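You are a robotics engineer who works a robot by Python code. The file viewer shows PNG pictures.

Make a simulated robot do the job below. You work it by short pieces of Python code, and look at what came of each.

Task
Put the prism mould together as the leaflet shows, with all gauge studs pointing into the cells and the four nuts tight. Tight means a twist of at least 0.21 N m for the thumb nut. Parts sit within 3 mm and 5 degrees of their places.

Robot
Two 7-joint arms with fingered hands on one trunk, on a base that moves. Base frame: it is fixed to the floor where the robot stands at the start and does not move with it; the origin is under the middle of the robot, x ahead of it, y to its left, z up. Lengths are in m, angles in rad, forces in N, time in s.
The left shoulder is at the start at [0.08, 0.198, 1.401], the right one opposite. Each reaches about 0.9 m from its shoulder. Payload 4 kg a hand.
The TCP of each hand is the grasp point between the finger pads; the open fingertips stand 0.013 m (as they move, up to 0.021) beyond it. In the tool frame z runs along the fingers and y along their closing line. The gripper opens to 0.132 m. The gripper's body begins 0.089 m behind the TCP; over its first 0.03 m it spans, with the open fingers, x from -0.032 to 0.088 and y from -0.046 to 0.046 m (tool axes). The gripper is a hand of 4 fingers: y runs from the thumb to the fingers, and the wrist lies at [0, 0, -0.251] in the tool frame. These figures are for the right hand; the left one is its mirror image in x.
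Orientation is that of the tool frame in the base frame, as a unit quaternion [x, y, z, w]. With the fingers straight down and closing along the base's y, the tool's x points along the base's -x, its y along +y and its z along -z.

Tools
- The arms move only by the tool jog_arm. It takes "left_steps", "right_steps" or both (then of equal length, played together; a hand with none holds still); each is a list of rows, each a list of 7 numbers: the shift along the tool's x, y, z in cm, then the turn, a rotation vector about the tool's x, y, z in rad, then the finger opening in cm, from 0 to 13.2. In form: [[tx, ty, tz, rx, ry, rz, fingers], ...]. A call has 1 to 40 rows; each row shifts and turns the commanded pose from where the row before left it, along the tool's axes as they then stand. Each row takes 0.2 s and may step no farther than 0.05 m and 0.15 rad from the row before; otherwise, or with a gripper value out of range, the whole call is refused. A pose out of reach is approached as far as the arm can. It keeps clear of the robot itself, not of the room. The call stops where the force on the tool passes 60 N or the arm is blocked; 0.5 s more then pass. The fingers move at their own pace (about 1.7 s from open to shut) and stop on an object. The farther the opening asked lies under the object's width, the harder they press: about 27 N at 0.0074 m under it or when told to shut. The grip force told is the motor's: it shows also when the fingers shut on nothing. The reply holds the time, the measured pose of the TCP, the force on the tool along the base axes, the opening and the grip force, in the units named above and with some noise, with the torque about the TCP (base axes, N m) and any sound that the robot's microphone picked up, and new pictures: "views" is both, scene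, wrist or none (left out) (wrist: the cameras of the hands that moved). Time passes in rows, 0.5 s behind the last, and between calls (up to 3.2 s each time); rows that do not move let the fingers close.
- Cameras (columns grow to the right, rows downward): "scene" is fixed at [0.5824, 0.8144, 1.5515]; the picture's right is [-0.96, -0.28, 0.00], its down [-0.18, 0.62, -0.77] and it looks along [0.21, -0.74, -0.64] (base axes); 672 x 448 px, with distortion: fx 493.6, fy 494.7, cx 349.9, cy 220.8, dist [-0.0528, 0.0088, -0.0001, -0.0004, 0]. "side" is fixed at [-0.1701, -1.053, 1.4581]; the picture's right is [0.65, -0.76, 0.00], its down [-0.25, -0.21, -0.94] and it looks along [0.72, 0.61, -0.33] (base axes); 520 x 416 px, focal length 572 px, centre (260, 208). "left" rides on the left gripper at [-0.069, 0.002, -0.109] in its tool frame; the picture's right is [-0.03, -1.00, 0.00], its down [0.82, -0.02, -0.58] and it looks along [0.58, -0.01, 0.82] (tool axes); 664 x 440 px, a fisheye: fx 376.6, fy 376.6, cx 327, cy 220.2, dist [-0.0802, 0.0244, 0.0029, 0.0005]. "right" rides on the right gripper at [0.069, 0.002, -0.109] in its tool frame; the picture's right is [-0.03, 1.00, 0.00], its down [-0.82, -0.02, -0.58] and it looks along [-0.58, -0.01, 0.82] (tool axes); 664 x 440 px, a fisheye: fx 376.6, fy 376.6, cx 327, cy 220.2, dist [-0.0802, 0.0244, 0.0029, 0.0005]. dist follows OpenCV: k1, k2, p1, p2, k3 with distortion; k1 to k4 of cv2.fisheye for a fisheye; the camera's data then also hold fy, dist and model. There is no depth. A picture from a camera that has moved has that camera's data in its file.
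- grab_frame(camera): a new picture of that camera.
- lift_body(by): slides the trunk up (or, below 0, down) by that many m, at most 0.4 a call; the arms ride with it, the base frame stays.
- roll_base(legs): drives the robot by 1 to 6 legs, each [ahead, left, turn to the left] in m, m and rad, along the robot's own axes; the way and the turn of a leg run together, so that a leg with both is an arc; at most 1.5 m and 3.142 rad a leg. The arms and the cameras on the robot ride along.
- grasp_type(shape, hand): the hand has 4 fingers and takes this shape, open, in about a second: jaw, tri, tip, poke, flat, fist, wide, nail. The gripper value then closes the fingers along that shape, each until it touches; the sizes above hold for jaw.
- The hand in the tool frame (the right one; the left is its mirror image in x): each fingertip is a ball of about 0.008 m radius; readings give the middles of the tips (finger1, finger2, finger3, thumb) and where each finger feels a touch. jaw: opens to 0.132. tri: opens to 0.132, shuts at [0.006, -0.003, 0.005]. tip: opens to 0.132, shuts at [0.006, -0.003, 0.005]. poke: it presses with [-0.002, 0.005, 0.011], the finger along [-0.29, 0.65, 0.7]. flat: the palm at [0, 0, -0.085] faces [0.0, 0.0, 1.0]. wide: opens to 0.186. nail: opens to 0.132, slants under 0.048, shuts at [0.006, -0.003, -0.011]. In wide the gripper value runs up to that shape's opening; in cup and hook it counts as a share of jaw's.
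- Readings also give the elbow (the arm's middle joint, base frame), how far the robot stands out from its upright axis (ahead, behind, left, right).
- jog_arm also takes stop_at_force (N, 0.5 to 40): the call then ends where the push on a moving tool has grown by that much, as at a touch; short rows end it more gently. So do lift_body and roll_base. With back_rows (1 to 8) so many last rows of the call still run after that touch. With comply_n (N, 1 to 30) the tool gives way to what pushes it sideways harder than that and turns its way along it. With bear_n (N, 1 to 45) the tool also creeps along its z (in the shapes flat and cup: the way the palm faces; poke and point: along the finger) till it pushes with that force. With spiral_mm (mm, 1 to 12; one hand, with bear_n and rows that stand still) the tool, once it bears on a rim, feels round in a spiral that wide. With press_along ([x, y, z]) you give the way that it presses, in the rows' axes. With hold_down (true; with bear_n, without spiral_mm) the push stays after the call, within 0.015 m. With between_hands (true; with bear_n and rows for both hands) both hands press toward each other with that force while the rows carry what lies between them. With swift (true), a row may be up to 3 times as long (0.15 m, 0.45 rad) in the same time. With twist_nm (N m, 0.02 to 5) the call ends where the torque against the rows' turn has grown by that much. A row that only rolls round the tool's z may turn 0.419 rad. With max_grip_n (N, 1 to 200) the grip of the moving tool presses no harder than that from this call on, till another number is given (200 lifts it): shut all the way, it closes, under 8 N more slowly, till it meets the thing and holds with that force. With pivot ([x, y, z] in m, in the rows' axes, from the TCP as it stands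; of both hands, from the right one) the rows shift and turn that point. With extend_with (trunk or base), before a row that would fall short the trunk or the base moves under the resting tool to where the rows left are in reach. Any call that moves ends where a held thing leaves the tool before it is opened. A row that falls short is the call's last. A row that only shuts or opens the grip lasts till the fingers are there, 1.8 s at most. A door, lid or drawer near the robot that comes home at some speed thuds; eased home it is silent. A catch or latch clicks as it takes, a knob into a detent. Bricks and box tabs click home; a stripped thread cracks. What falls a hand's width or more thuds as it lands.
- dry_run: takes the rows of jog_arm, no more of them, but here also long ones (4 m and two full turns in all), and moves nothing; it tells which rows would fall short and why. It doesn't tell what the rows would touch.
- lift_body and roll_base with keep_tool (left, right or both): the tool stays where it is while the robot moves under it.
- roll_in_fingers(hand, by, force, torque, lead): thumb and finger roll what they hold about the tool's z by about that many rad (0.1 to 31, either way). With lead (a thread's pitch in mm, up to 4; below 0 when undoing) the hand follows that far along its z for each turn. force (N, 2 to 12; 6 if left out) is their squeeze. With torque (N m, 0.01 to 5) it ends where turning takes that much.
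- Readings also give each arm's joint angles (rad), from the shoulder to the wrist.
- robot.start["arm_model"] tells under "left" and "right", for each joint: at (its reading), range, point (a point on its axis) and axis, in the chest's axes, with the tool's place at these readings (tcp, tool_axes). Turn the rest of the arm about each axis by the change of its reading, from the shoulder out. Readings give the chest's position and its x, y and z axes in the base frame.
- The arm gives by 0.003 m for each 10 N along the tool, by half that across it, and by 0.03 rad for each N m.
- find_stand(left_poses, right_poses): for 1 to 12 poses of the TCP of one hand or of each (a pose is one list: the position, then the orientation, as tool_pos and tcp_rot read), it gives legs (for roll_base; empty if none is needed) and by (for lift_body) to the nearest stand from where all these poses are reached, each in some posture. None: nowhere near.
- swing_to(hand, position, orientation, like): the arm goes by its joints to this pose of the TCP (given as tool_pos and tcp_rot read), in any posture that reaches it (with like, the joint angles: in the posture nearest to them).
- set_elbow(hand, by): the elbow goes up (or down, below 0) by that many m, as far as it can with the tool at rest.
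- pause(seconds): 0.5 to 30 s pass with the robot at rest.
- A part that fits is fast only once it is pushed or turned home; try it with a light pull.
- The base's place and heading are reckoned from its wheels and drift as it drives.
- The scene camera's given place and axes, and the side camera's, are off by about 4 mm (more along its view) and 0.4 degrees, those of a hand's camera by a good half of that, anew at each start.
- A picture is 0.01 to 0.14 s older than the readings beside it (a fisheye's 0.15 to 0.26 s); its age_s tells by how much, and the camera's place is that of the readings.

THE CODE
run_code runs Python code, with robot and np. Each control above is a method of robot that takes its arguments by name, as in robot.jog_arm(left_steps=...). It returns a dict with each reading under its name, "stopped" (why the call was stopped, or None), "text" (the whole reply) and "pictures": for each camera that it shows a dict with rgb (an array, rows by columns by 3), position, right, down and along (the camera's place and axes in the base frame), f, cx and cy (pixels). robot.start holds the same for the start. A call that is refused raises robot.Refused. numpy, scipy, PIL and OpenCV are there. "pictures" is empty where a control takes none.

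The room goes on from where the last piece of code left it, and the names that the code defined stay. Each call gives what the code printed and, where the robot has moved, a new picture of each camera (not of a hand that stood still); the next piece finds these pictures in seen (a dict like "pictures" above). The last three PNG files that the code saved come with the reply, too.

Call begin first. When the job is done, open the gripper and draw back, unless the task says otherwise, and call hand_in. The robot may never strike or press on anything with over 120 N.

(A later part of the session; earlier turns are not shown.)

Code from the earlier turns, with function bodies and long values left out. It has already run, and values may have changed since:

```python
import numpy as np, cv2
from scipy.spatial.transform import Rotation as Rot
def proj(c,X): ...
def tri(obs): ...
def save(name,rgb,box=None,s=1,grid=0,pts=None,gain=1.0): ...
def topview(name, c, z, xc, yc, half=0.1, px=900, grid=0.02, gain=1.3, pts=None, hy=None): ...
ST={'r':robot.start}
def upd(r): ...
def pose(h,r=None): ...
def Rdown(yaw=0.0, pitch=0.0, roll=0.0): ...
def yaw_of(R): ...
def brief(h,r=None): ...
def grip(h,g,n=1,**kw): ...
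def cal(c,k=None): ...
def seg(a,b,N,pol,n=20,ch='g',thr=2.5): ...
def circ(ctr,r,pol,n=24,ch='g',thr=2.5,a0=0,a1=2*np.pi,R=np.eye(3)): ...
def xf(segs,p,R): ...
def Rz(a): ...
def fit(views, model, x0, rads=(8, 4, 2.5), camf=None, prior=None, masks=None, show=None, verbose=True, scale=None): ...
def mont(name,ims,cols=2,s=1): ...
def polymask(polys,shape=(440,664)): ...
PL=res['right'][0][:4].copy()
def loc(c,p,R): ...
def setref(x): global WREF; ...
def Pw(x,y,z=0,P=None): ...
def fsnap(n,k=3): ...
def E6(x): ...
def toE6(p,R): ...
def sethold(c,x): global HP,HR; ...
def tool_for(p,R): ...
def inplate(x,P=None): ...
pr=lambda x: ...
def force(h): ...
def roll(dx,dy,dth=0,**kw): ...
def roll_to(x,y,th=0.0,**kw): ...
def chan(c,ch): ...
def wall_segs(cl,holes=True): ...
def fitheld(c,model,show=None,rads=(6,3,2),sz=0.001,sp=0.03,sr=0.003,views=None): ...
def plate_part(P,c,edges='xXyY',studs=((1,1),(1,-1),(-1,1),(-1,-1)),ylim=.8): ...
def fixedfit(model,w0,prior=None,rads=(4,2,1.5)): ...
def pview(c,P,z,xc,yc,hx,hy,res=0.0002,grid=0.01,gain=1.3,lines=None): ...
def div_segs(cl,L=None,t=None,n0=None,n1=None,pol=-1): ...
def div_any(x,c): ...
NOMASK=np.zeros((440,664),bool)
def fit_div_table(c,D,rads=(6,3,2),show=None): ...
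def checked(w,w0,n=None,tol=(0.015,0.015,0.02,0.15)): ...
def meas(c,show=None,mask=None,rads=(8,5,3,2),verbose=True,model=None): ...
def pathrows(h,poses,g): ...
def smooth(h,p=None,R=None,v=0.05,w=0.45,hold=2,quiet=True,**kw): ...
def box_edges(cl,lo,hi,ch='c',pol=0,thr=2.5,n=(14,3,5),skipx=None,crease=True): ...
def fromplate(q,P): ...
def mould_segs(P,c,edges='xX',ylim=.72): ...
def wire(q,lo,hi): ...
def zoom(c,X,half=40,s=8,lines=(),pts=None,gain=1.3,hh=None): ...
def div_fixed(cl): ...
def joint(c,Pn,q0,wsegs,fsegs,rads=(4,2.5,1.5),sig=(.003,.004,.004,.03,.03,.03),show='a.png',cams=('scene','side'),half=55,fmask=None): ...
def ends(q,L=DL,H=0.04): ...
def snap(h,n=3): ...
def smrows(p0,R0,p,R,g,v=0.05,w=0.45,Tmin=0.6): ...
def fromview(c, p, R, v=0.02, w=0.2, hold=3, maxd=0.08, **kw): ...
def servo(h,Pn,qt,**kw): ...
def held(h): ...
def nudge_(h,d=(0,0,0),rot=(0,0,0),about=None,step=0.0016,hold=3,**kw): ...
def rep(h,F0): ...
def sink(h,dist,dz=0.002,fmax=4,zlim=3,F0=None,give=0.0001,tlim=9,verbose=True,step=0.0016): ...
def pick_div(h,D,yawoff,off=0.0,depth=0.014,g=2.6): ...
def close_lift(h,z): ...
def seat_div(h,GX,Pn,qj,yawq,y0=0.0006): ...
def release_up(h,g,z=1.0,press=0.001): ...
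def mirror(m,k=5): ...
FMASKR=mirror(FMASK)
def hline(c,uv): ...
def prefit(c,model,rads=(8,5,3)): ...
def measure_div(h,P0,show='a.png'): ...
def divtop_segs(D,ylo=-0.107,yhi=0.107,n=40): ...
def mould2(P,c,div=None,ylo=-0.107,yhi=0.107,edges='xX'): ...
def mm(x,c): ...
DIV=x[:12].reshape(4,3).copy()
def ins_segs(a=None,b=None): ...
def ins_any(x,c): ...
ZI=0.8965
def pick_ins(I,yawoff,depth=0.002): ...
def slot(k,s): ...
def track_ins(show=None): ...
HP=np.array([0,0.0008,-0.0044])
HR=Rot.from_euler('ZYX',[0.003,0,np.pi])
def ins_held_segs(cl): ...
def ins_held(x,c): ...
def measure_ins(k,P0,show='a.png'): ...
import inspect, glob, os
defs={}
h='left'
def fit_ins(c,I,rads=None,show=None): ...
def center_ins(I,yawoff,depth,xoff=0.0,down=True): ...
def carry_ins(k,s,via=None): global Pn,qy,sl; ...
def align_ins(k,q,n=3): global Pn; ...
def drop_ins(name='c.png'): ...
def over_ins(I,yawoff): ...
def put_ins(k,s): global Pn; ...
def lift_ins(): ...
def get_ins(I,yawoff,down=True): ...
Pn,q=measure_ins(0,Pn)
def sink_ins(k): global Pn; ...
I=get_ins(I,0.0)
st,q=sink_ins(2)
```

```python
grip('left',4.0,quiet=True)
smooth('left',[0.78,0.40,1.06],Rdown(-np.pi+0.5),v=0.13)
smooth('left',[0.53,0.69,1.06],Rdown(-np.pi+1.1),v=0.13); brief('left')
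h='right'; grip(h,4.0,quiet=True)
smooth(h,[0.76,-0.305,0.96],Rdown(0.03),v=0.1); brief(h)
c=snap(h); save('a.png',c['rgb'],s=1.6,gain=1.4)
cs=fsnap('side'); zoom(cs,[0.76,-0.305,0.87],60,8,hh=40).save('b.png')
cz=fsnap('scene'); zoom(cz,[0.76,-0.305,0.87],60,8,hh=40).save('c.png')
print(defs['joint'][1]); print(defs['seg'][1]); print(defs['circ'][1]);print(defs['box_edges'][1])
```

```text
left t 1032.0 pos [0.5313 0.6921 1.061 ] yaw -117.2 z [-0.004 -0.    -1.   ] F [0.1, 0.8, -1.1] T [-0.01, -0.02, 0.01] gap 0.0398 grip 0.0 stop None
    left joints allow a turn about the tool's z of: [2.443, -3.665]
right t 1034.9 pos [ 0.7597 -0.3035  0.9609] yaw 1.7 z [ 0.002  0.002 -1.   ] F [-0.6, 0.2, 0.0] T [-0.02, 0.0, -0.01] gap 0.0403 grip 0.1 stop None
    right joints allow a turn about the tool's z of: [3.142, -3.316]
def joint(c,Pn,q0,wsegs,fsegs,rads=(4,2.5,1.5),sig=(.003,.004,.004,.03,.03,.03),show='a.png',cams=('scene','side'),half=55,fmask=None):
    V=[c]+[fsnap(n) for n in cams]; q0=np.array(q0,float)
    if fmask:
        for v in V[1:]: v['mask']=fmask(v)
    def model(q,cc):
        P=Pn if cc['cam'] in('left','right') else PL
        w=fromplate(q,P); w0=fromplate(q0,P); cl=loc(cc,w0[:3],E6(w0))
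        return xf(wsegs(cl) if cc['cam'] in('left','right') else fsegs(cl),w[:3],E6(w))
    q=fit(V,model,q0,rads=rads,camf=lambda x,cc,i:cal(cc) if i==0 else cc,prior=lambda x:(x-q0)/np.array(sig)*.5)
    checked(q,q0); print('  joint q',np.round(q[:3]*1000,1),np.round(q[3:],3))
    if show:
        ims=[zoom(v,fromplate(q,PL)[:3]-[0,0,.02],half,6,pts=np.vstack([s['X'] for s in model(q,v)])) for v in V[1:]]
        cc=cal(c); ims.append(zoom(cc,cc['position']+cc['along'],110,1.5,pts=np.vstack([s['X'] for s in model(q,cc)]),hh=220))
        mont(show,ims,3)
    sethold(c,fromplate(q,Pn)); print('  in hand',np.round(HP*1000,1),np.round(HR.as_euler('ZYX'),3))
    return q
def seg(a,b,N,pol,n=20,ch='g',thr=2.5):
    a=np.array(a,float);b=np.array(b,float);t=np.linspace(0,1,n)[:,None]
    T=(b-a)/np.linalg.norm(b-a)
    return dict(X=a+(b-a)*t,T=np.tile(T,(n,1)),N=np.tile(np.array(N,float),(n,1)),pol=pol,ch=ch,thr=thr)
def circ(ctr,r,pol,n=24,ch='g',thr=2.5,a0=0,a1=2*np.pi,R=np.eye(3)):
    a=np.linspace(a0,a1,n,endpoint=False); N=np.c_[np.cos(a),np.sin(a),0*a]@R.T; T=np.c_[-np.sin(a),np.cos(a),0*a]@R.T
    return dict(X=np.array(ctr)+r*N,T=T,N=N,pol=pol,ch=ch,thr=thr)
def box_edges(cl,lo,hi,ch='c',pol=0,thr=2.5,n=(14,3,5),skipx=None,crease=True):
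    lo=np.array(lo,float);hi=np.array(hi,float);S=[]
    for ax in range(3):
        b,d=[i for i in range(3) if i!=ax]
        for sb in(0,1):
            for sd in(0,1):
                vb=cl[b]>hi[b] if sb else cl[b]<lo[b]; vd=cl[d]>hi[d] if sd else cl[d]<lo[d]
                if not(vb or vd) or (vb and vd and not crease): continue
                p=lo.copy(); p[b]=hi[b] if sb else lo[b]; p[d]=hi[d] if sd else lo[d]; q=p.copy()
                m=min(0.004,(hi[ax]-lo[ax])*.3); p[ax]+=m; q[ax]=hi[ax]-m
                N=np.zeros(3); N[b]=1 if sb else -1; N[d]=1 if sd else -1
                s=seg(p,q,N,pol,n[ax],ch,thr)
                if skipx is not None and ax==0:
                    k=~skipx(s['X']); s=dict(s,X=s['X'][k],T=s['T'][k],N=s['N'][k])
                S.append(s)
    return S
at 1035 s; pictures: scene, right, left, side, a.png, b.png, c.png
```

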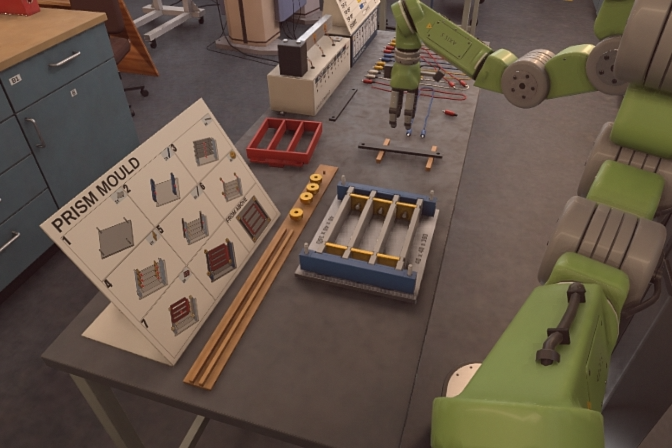

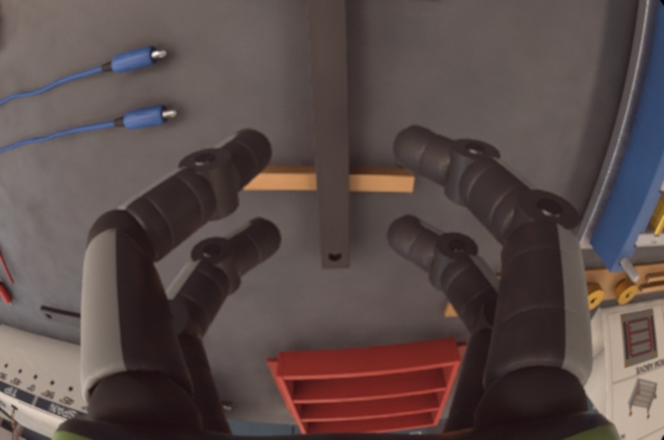

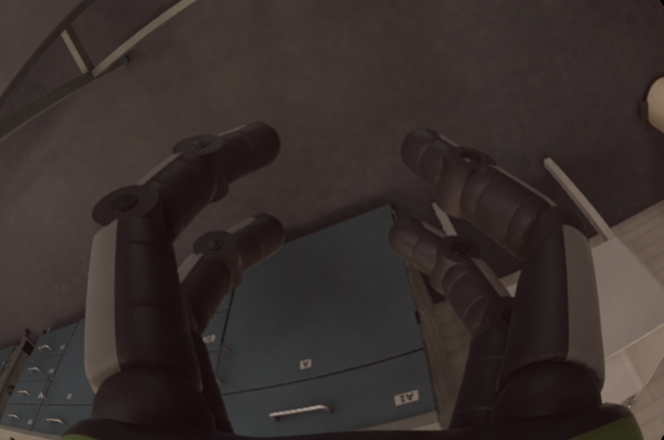

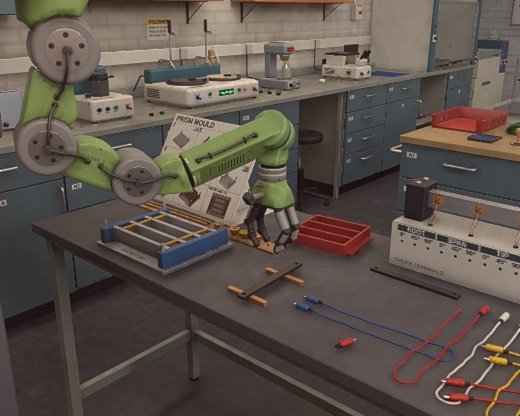

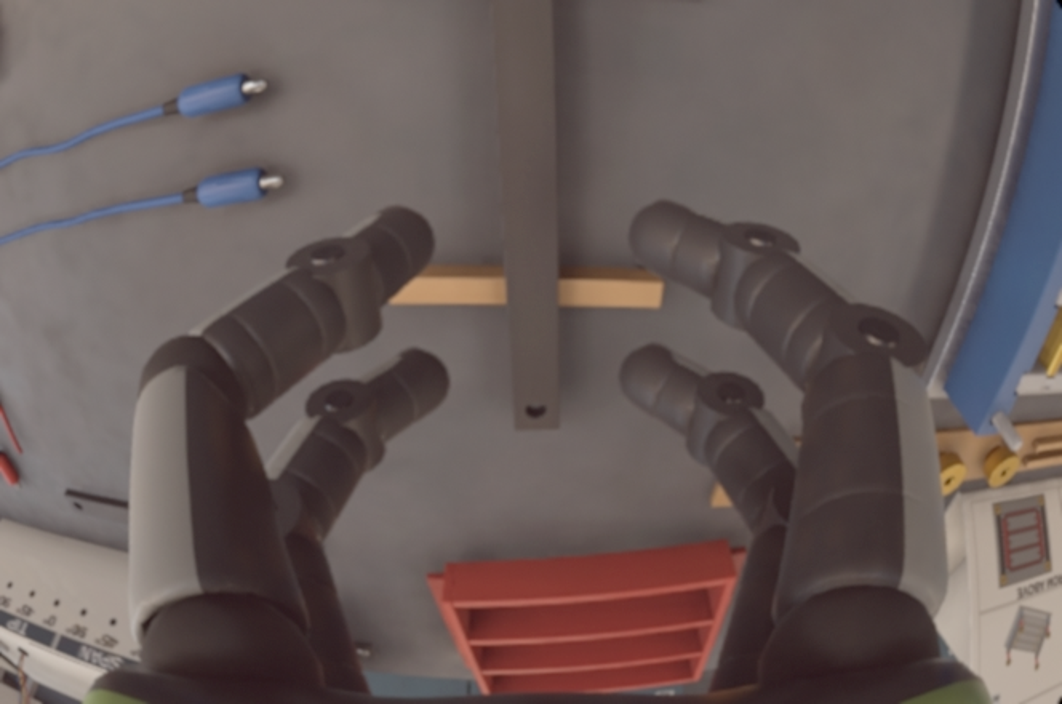

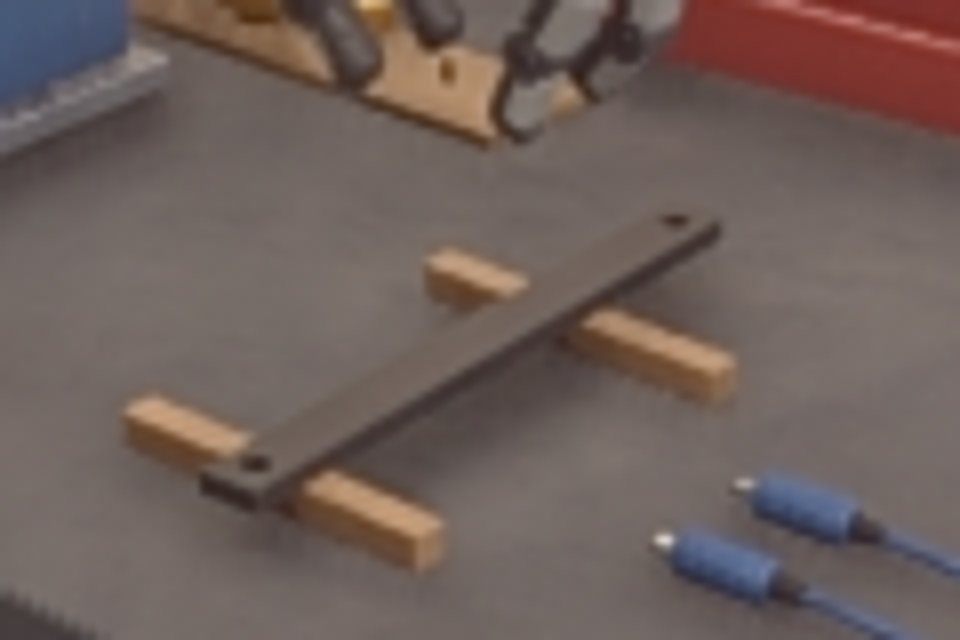

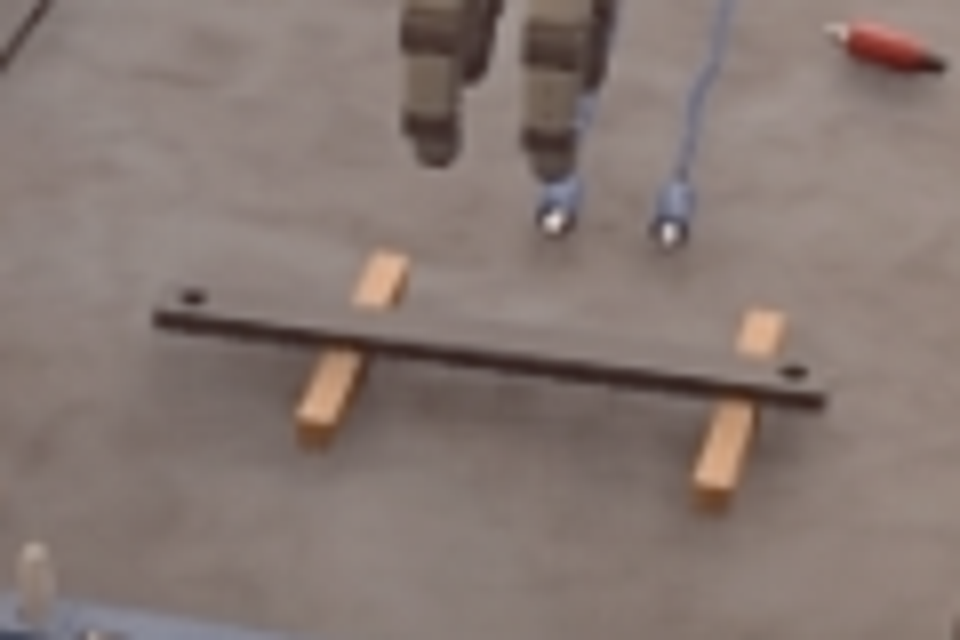

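```python
c1=c
smooth(h,[0.69,-0.305,0.93],Rdown(0.03),v=0.08,hold=3); c2=snap(h)
smooth(h,[0.80,-0.305,0.91],Rdown(0.03),v=0.08,hold=3); c3=snap(h)
ims=[]
for cc,X in[(c2,[0.659,-0.307,0.868]),(c2,[0.859,-0.301,0.868]),(c1,[0.859,-0.301,0.868]),(c3,[0.859,-0.301,0.868])]:
    ims.append(topview(None,cal(cc),0.868,X[0],X[1],half=0.025,px=450,grid=0.01,gain=1.6))
mont('a.png',ims,2)
def zpix(c,X,half,s,px,hh=None):
    u=proj(c,X)[0]; hh=hh or half; return np.array([px[0]/s+int(u[0]-half)-.5,px[1]/s+int(u[1]-hh)-.5])
X0=[0.76,-0.305,0.87]
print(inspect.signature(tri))
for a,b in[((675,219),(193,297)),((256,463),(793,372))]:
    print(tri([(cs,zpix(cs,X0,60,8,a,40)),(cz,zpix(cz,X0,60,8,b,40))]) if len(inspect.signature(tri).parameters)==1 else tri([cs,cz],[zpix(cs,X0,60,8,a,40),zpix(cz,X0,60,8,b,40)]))
```

```text
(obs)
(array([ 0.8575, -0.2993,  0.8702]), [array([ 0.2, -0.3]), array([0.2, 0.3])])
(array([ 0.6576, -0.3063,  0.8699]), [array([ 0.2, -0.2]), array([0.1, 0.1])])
at 1039 s; pictures: scene, right, side, a.png
```

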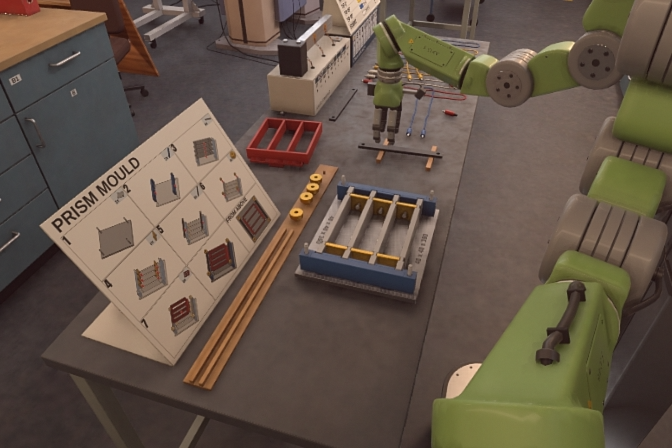

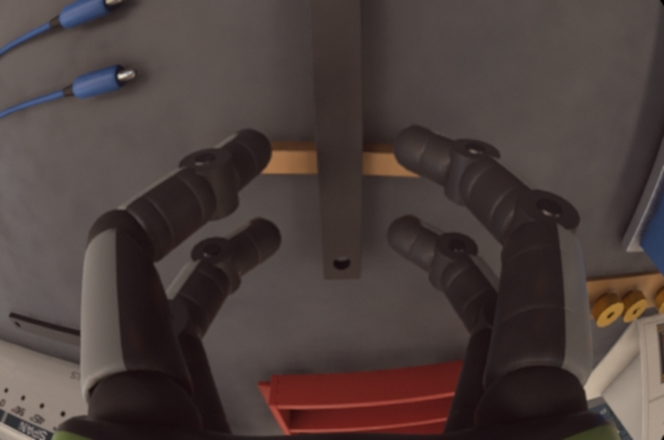

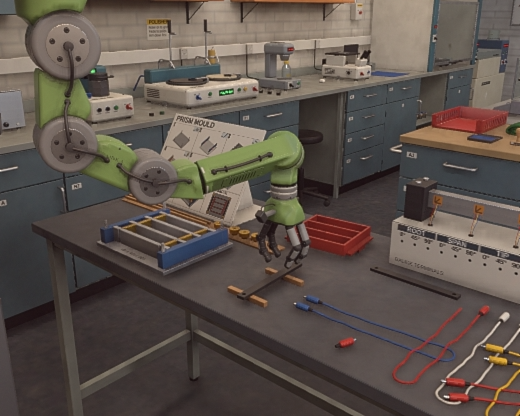

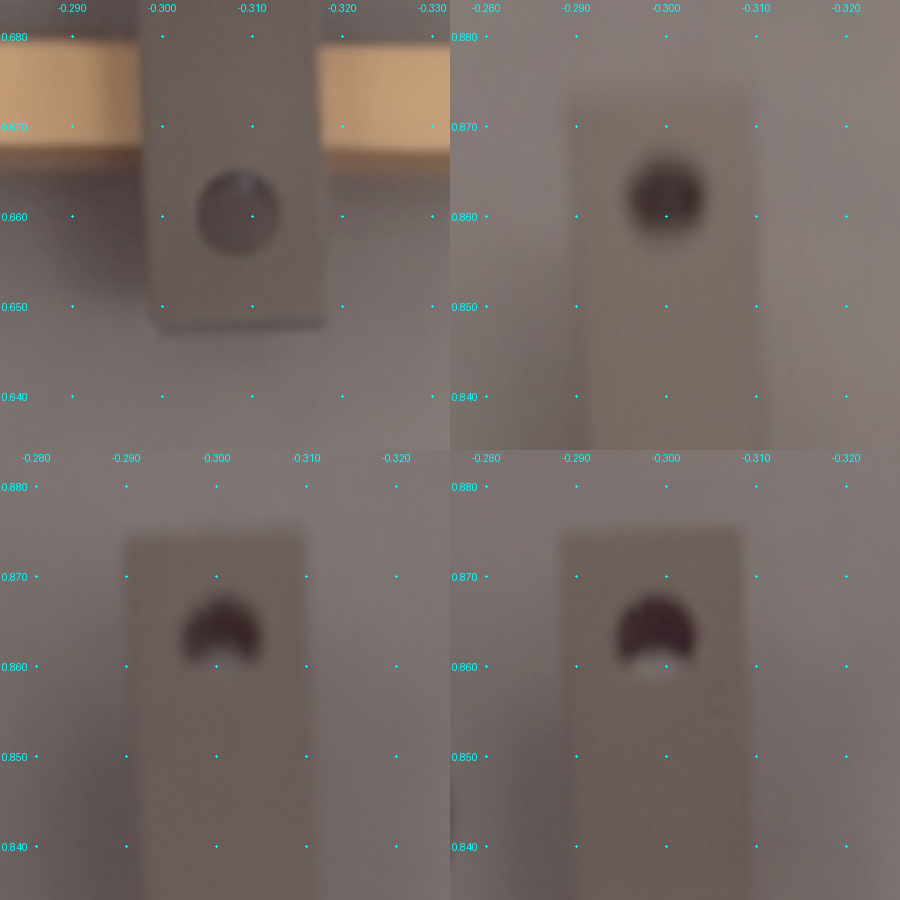

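```python
BT=0.008
def bar_segs(cl=None,xlo=-0.108,hole=True):
    S=[]
    for s in(1,-1):
        S.append(seg([xlo,s*0.010,0],[0.108,s*0.010,0],[0,s,0],0,50,'c',1.2))
        S.append(seg([s*0.112,-0.007,0],[s*0.112,0.007,0],[s,0,0],0,8,'c',1.2))
        if hole: S.append(circ([s*0.1,0,0],0.0045,1,12,'g',3,a0=-1.6,a1=1.7) if cl is None or cl[0]<s*0.1 else circ([s*0.1,0,0],0.0045,1,12,'g',3,a0=np.pi-1.6,a1=np.pi+1.7))
    return S
def bar_any(x,c):
    x=np.r_[x,0,0][:6]; return xf(bar_segs(loc(c,*WREF)),x[:3],E6(x))
def fit_bar(c,B,rads=(8,4,2),show='a.png',sz=0.0004):
    B=np.array(B[:4]); setref(B); c['mask']=NOMASK
    w=checked(fit([c],bar_any,B,rads=rads,prior=lambda x:(x-B)/[.01,.01,sz,.03]*.5),B,tol=(.008,.008,.004,.06))
    if show:
        cc=cal(c); zoom(cc,cc['position']+cc['along'],110,2.4,pts=np.vstack([s['X'] for s in bar_any(w,cc)]),hh=220,gain=1.7).save(show)
    print('  bar',w); return w
B=np.array([0.760,-0.304,0.8698,0.042])
print(fit_bar(c2,B,sz=0.003,show=None))
smooth(h,[0.760,-0.304,0.895],Rdown(0.042),v=0.05); grip(h,3.4,quiet=True)
c=snap(h); B=fit_bar(c,B)
fromview(c,[B[0],B[1],0.895],Rdown(B[3]),hold=1)
r=nudge_(h,[0,0,-0.0245],step=0.004,stop_at_force=3); brief(h)
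c=snap(h); B=fit_bar(c,B); print(c['tR'].inv().apply(B[:3]-c['tp']),yaw_of(c['tR']))
```

```text
n [123] med|res| [0.39]
  bar [ 0.7586 -0.3043  0.8701  0.0404]
[ 0.7586 -0.3043  0.8701  0.0404]
n [84] med|res| [0.31]
  bar [ 0.7592 -0.3024  0.8694  0.0375]
right t 1044.3 pos [ 0.7601 -0.3033  0.8722] yaw 2.3 z [ 0.004 -0.006 -1.   ] F [-0.6, 0.2, -0.2] T [-0.01, -0.01, 0.01] gap 0.0339 grip 0.0 stop None
    right joints allow a turn about the tool's z of: [2.618, -3.491]
n [93] med|res| [0.17]
  bar [ 0.7623 -0.303   0.8694  0.0407]
[-0.0027  0.0003  0.0036] 0.03803965325213965
at 1044 s; pictures: scene, right, side, a.png
```

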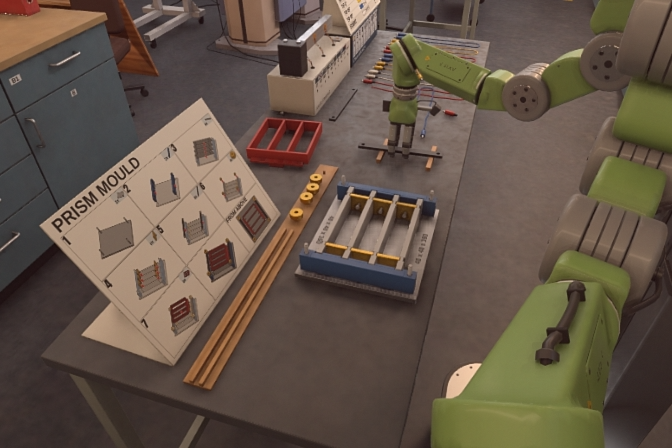

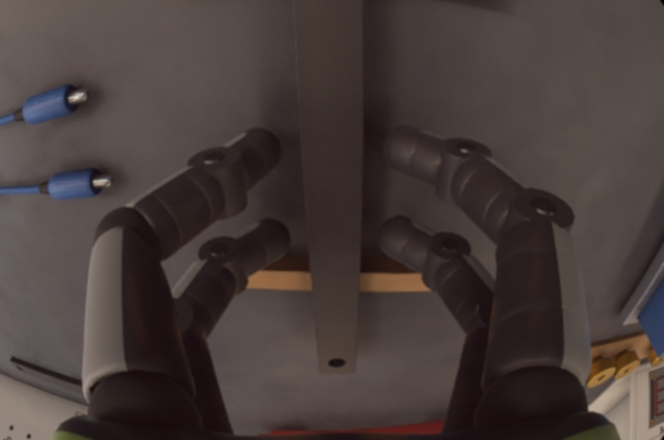

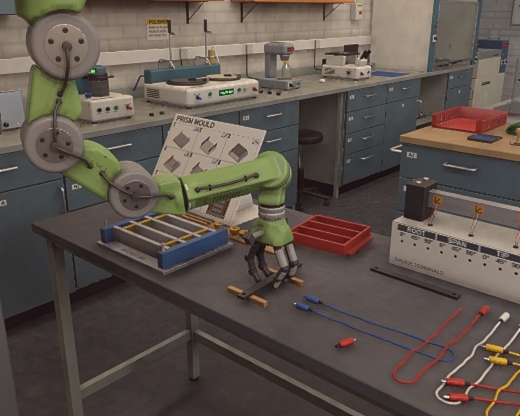

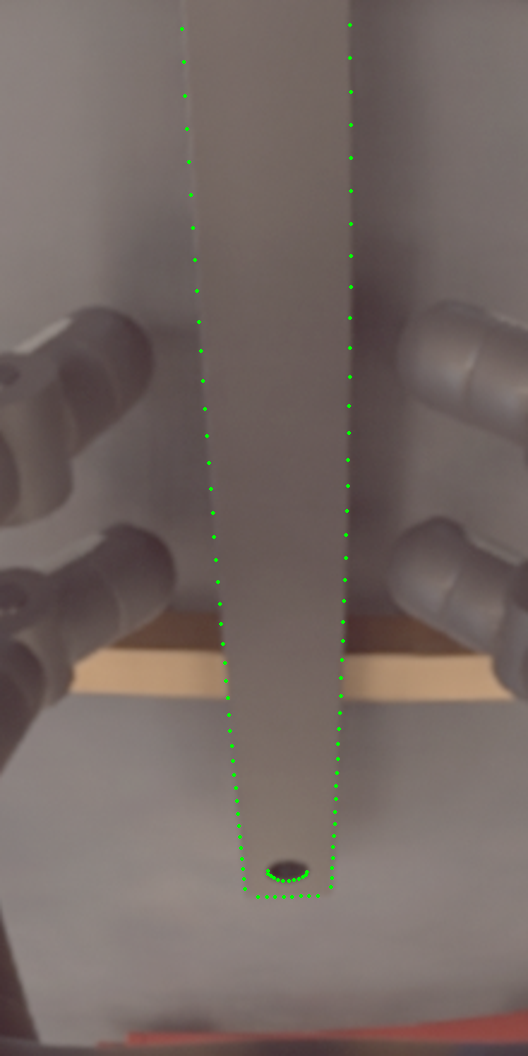

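```python
Bf=fit_bar(c,B,sz=0.005,show=None); e=c['tR'].inv().apply(Bf[:3]-c['tp']); print(e)
nudge_(h,[0,0,-0.0015],stop_at_force=3)
c=snap(h); Bf=fit_bar(c,Bf,sz=0.005,show=None); print(c['tR'].inv().apply(Bf[:3]-c['tp']),c['tp']); sethold(c,Bf)
upd(robot.pause(seconds=1.0)); FB0=force(h); print(FB0)
grip(h,0.0,quiet=True,max_grip_n=12); grip(h,0.0,n=3)
r=nudge_(h,[0,0,0.012],step=0.002,stop_at_force=8); brief(h)
def track_bar(show='a.png'):
    h='right'; c=snap(h); c['mask']=FMASKR if 0 else NOMASK; w0=toE6(*held(h)); setref(w0)
    w=fit([c],bar_any,w0,rads=(6,3,2),prior=lambda x:(x-w0)/[.003,.003,.002,.04,.02,.003]*.5,verbose=False); checked(w,w0); sethold(c,w)
    r=ST['r']; print('  t',r['t'],'hand',np.round(HP*1000,1),np.round(HR.as_euler('ZYX'),3),'gap',r[h+'_finger_gap'],r[h+'_finger_force'],'F',force(h))
    if show:
        cc=cal(c); zoom(cc,cc['position']+cc['along'],110,2.4,pts=np.vstack([s['X'] for s in bar_any(w,cc)]),hh=220,gain=1.7).save(show)
    return c,w
c,w=track_bar()
cs=fsnap('side'); zoom(cs,[0.76,-0.305,0.88],50,9,hh=35).save('b.png')
```

```text
n [92] med|res| [0.17]
  bar [ 0.7622 -0.303   0.8695  0.0408]
[-0.0026  0.0003  0.0035]
n [93] med|res| [0.25]
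  bar [ 0.7617 -0.3036  0.869   0.0417]
[-0.0018 -0.0002  0.0017] [ 0.7599 -0.3034  0.8707]
[-0.26 -0.02  0.03]
right t 1048.4 pos [ 0.7601 -0.3047  0.8705] yaw 2.3 z [ 0.002 -0.006 -1.   ] F [-0.4, -0.1, 0.1] T [0.0, 0.05, 0.01] gap 0.0162 grip 12.3 stop None
    right_touch: [[0.0187, 0.0107, 0.0053], [-0.0178, 0.0108, 0.0046], [-0.0181, -0.0096, 0.0053], [0.0193, -0.0107, 0.0049]]
    right joints allow a turn about the tool's z of: [2.618, -3.491]
right t 1050.6 pos [ 0.761  -0.3044  0.8822] yaw 2.3 z [ 0.002 -0.006 -1.   ] F [0.0, 0.2, -2.9] T [-0.01, -0.01, -0.04] gap 0.0161 grip 12.0 stop None
    right_touch: [[0.0177, 0.0102, 0.0047], [-0.0183, 0.0104, 0.0047], [-0.0181, -0.0095, 0.0047], [0.0184, -0.0102, 0.0048]]
    right joints allow a turn about the tool's z of: [2.618, -3.491]
  t 1050.6 hand [2.4 0.9 3.6] [-3.139  0.041 -3.137] gap 0.0161 12.0 F [ 0.26  0.04 -2.63]
at 1051 s; pictures: scene, right, side, a.png, b.png
```

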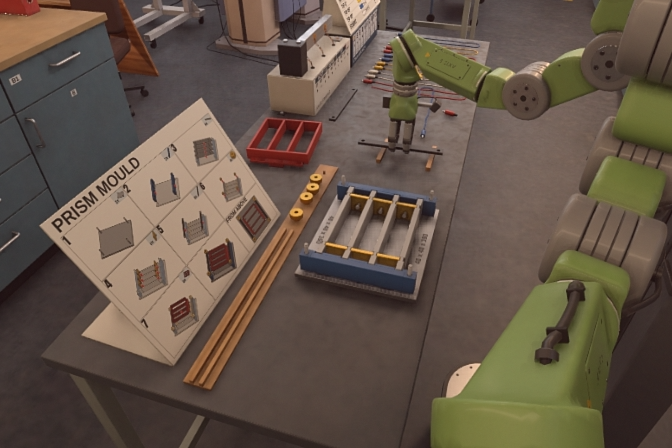

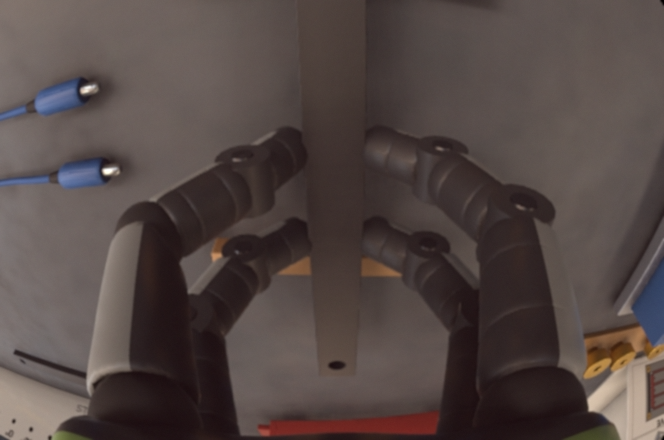

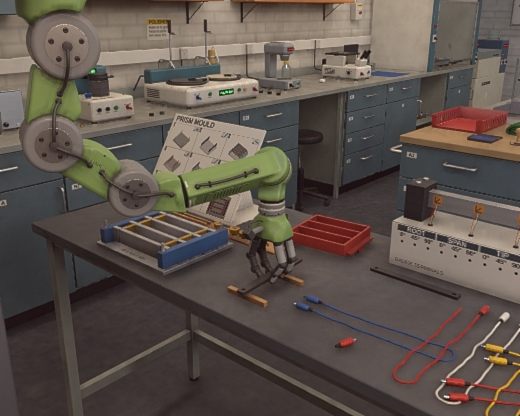

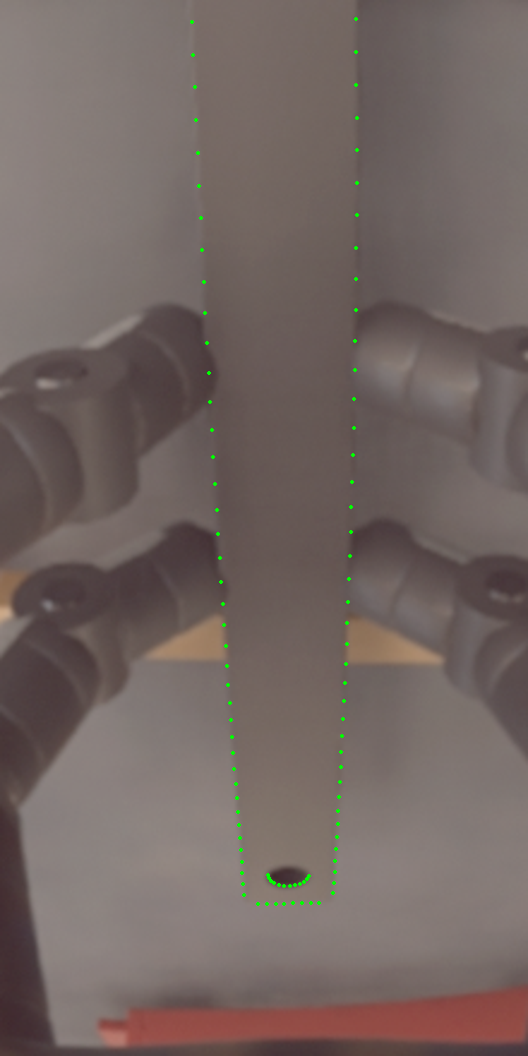

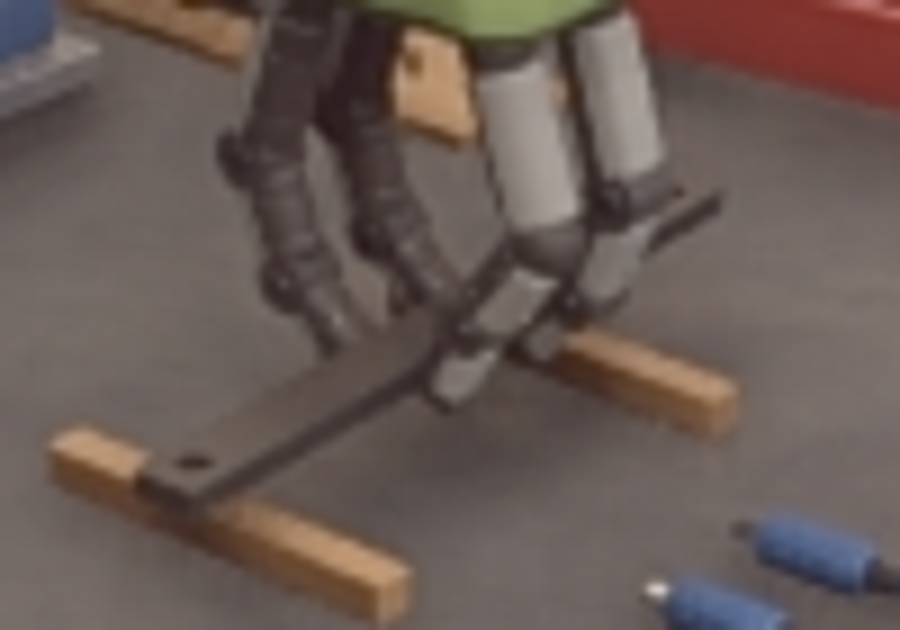

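```python
HP=np.array([-0.001,0.0008,0.002]); HR=Rot.from_euler('ZYX',[-3.139,0.005,-3.137])
p0,R0=pose(h); smooth(h,[p0[0],p0[1],0.975],v=0.035,hold=0)
p,R=tool_for(Pw(0,0.118,0.11,PL),Rz(PL[3])); print(p,yaw_of(R))
smooth(h,p,R,v=0.07,hold=0)
p,R=tool_for(Pw(0,0.118,0.085,PL),Rz(PL[3])); smooth(h,p,R,v=0.025,hold=3); brief(h)
c=snap(h); save('a.png',c['rgb'],s=1.6,gain=1.5)
w=toE6(*held(h))
cs=fsnap('side'); cz=fsnap('scene')
def barwire(w):
    R=E6(w); L=[]
    for z in(0,-BT): L.append(w[:3]+R.apply([[.112,.01,z],[.112,-.01,z],[-.112,-.01,z],[-.112,.01,z],[.112,.01,z]]))
    return L
zoom(cs,w[:3]-[0,0,.02],60,8,hh=45).save('b.png'); zoom(cz,w[:3]-[0,0,.02],80,6,hh=50,lines=[]).save('c.png')
```

```text
[0.7477 0.1729 0.9743] -0.018220010661923927
right t 1063.8 pos [0.7496 0.1721 0.9516] yaw -0.9 z [-0.006 -0.006 -1.   ] F [0.1, -1.1, -2.3] T [-0.02, 0.0, 0.01] gap 0.0163 grip 12.2 stop None
    right_touch: [[0.0177, 0.0109, 0.0051], [-0.0178, 0.0102, 0.0048], [-0.0187, -0.0096, 0.005], [0.019, -0.0091, 0.0044]]
    right joints allow a turn about the tool's z of: [1.745, -4.712]
at 1064 s; pictures: scene, right, side, a.png, b.png, c.png
```

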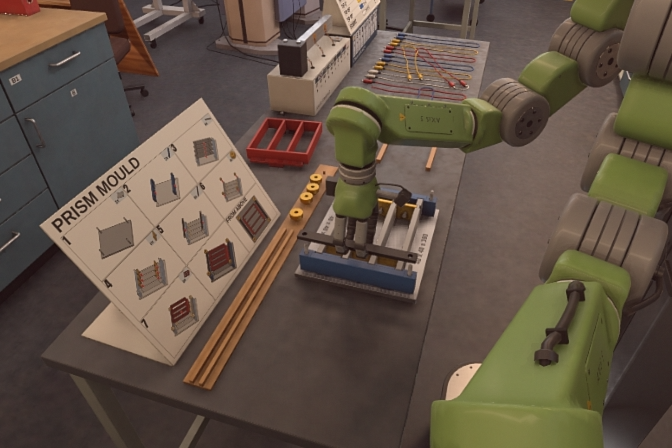

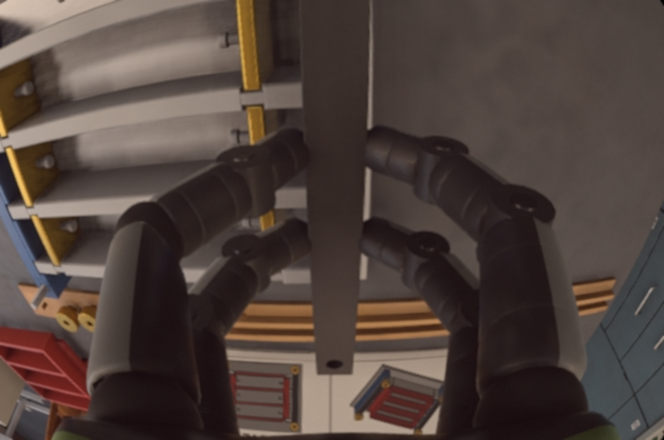

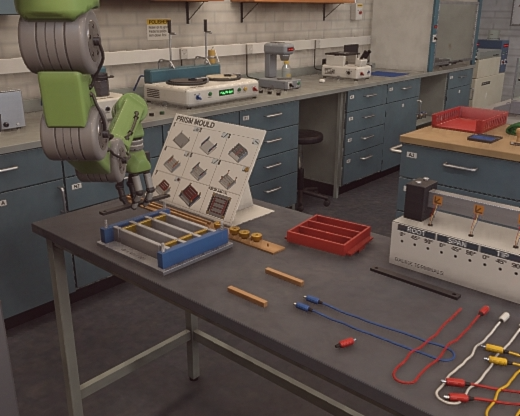

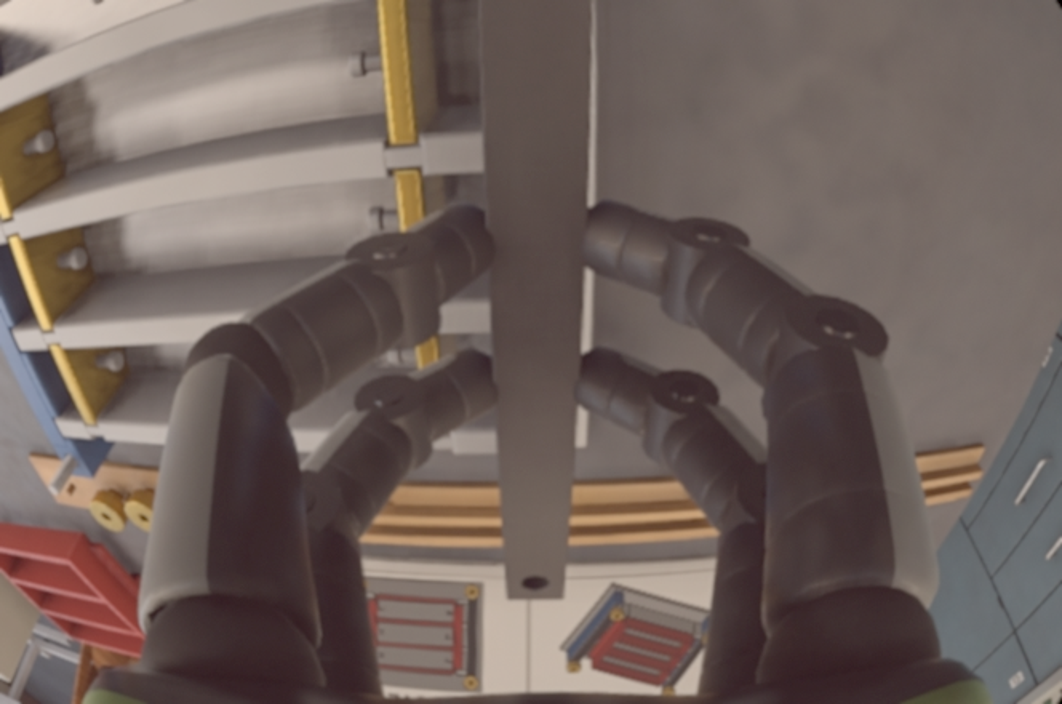

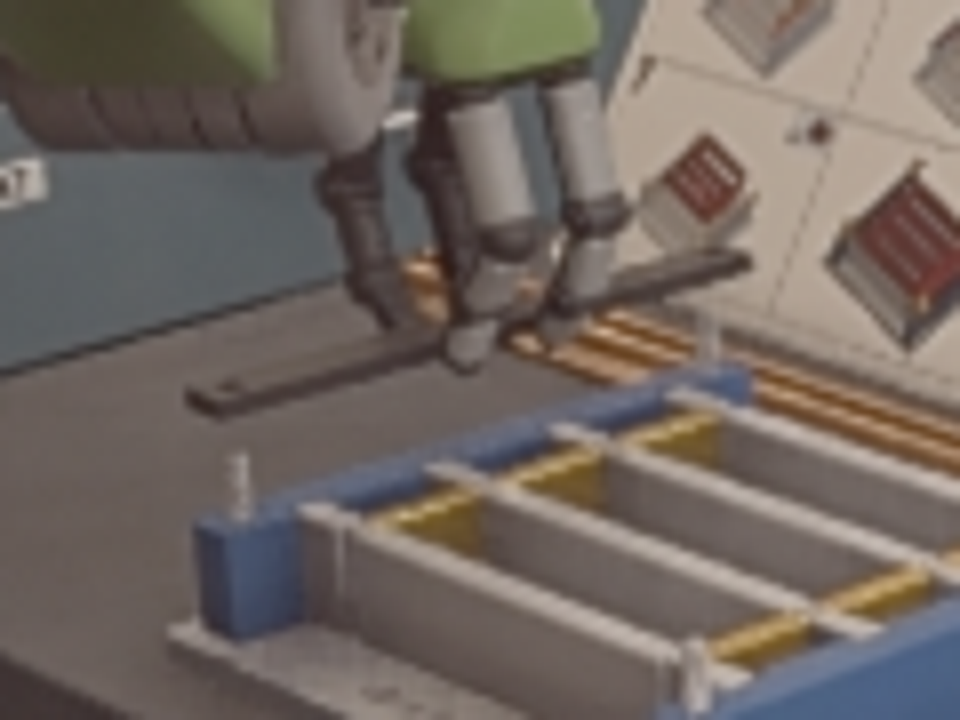

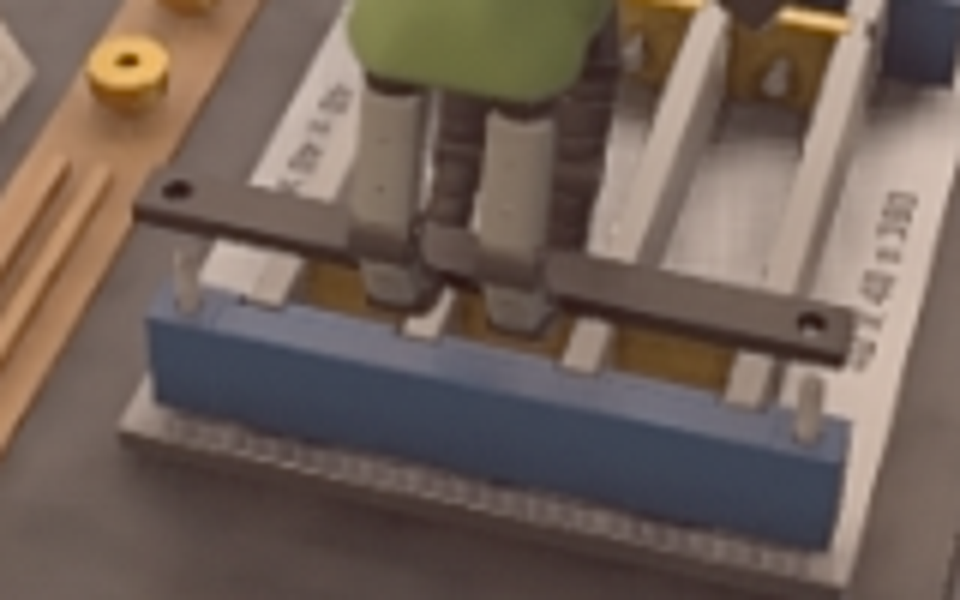

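```python
def barmask(c,w):
    cc=cal(c); t=np.linspace(-.115,.118,40)
    L=np.vstack([np.c_[t,0*t+.0125,0*t],np.c_[t[::-1],0*t-.0125,0*t]]); X=w[:3]+E6(w).apply(L)
    X=X[(X-cc['position'])@cc['along']>0.02]
    return polymask([proj(cc,X)])
FM_BAR=polymask([[(310,118),(310,260),(225,300),(225,440),(55,440),(80,230),(120,190),(215,140),(280,120)],[(360,118),(395,120),(470,135),(560,195),(625,440),(445,440),(470,320),(400,270),(355,255)],[(0,425),(664,425),(664,440),(0,440)]])
def bar_fixed(cl):
    S=box_edges(cl,[-.112,-.01,-BT],[.112,.01,0],ch='c',pol=0,thr=1.5,n=(44,4,2),skipx=lambda X:np.abs(X[:,0]-FXO)<0.045,crease=False)
    for s in(1,-1): S.append(circ([s*0.1,0,0],0.0042,1,10,'g',3))
    return S
FXO=0.0
def measure_bar(P0,s,show='a.png',cams=('scene','side'),edges=None):
    h='right'; c=snap(h); w0=toE6(*held(h)); c['mask']=FM_BAR|barmask(c,w0)
    edges=edges or('Y' if s>0 else 'y')
    Pn=fit([c],lambda x,c:mould2(x,c,DIV,edges=edges),P0,rads=(6,3,2),prior=lambda x:(x-P0)/[.003,.003,.002,.01]*.5,show='b.png'); checked(Pn,P0,tol=(.006,.006,.005,.02)); print('  Pn',Pn)
    c['mask']=NOMASK
    q0=inplate(w0,Pn)
    q=joint(c,Pn,q0,bar_segs,bar_fixed,rads=(3,2,1.5),sig=(.003,.003,.003,.02,.02,.01),show=show,cams=cams,half=70)
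    hb=[q[:3]+E6(q).apply([a,0,-BT]) for a in(.1,-.1)]
    print('  holes(bottom) far',np.round((hb[0]-[.1,s*.118,0])*1000,1),'near',np.round((hb[1]-[-.1,s*.118,0])*1000,1))
    return Pn,q
Pn,q=measure_bar(PL,1)
```

```text
n [276] med|res| [0.49]
  Pn [ 0.747   0.0547  0.8632 -0.013 ]
n [89, 80, 67] med|res| [0.24, 0.46, 0.29]
  joint q [  1.7 118.9  86.2] [-0.018  0.016 -0.007]
  in hand [-0.5  0.8  0.8] [-3.127 -0.011  3.14 ]
  holes(bottom) far [ 1.5 -0.9 76.6] near [ 1.6  2.7 79.8]
at 1064 s; pictures: b.png
```

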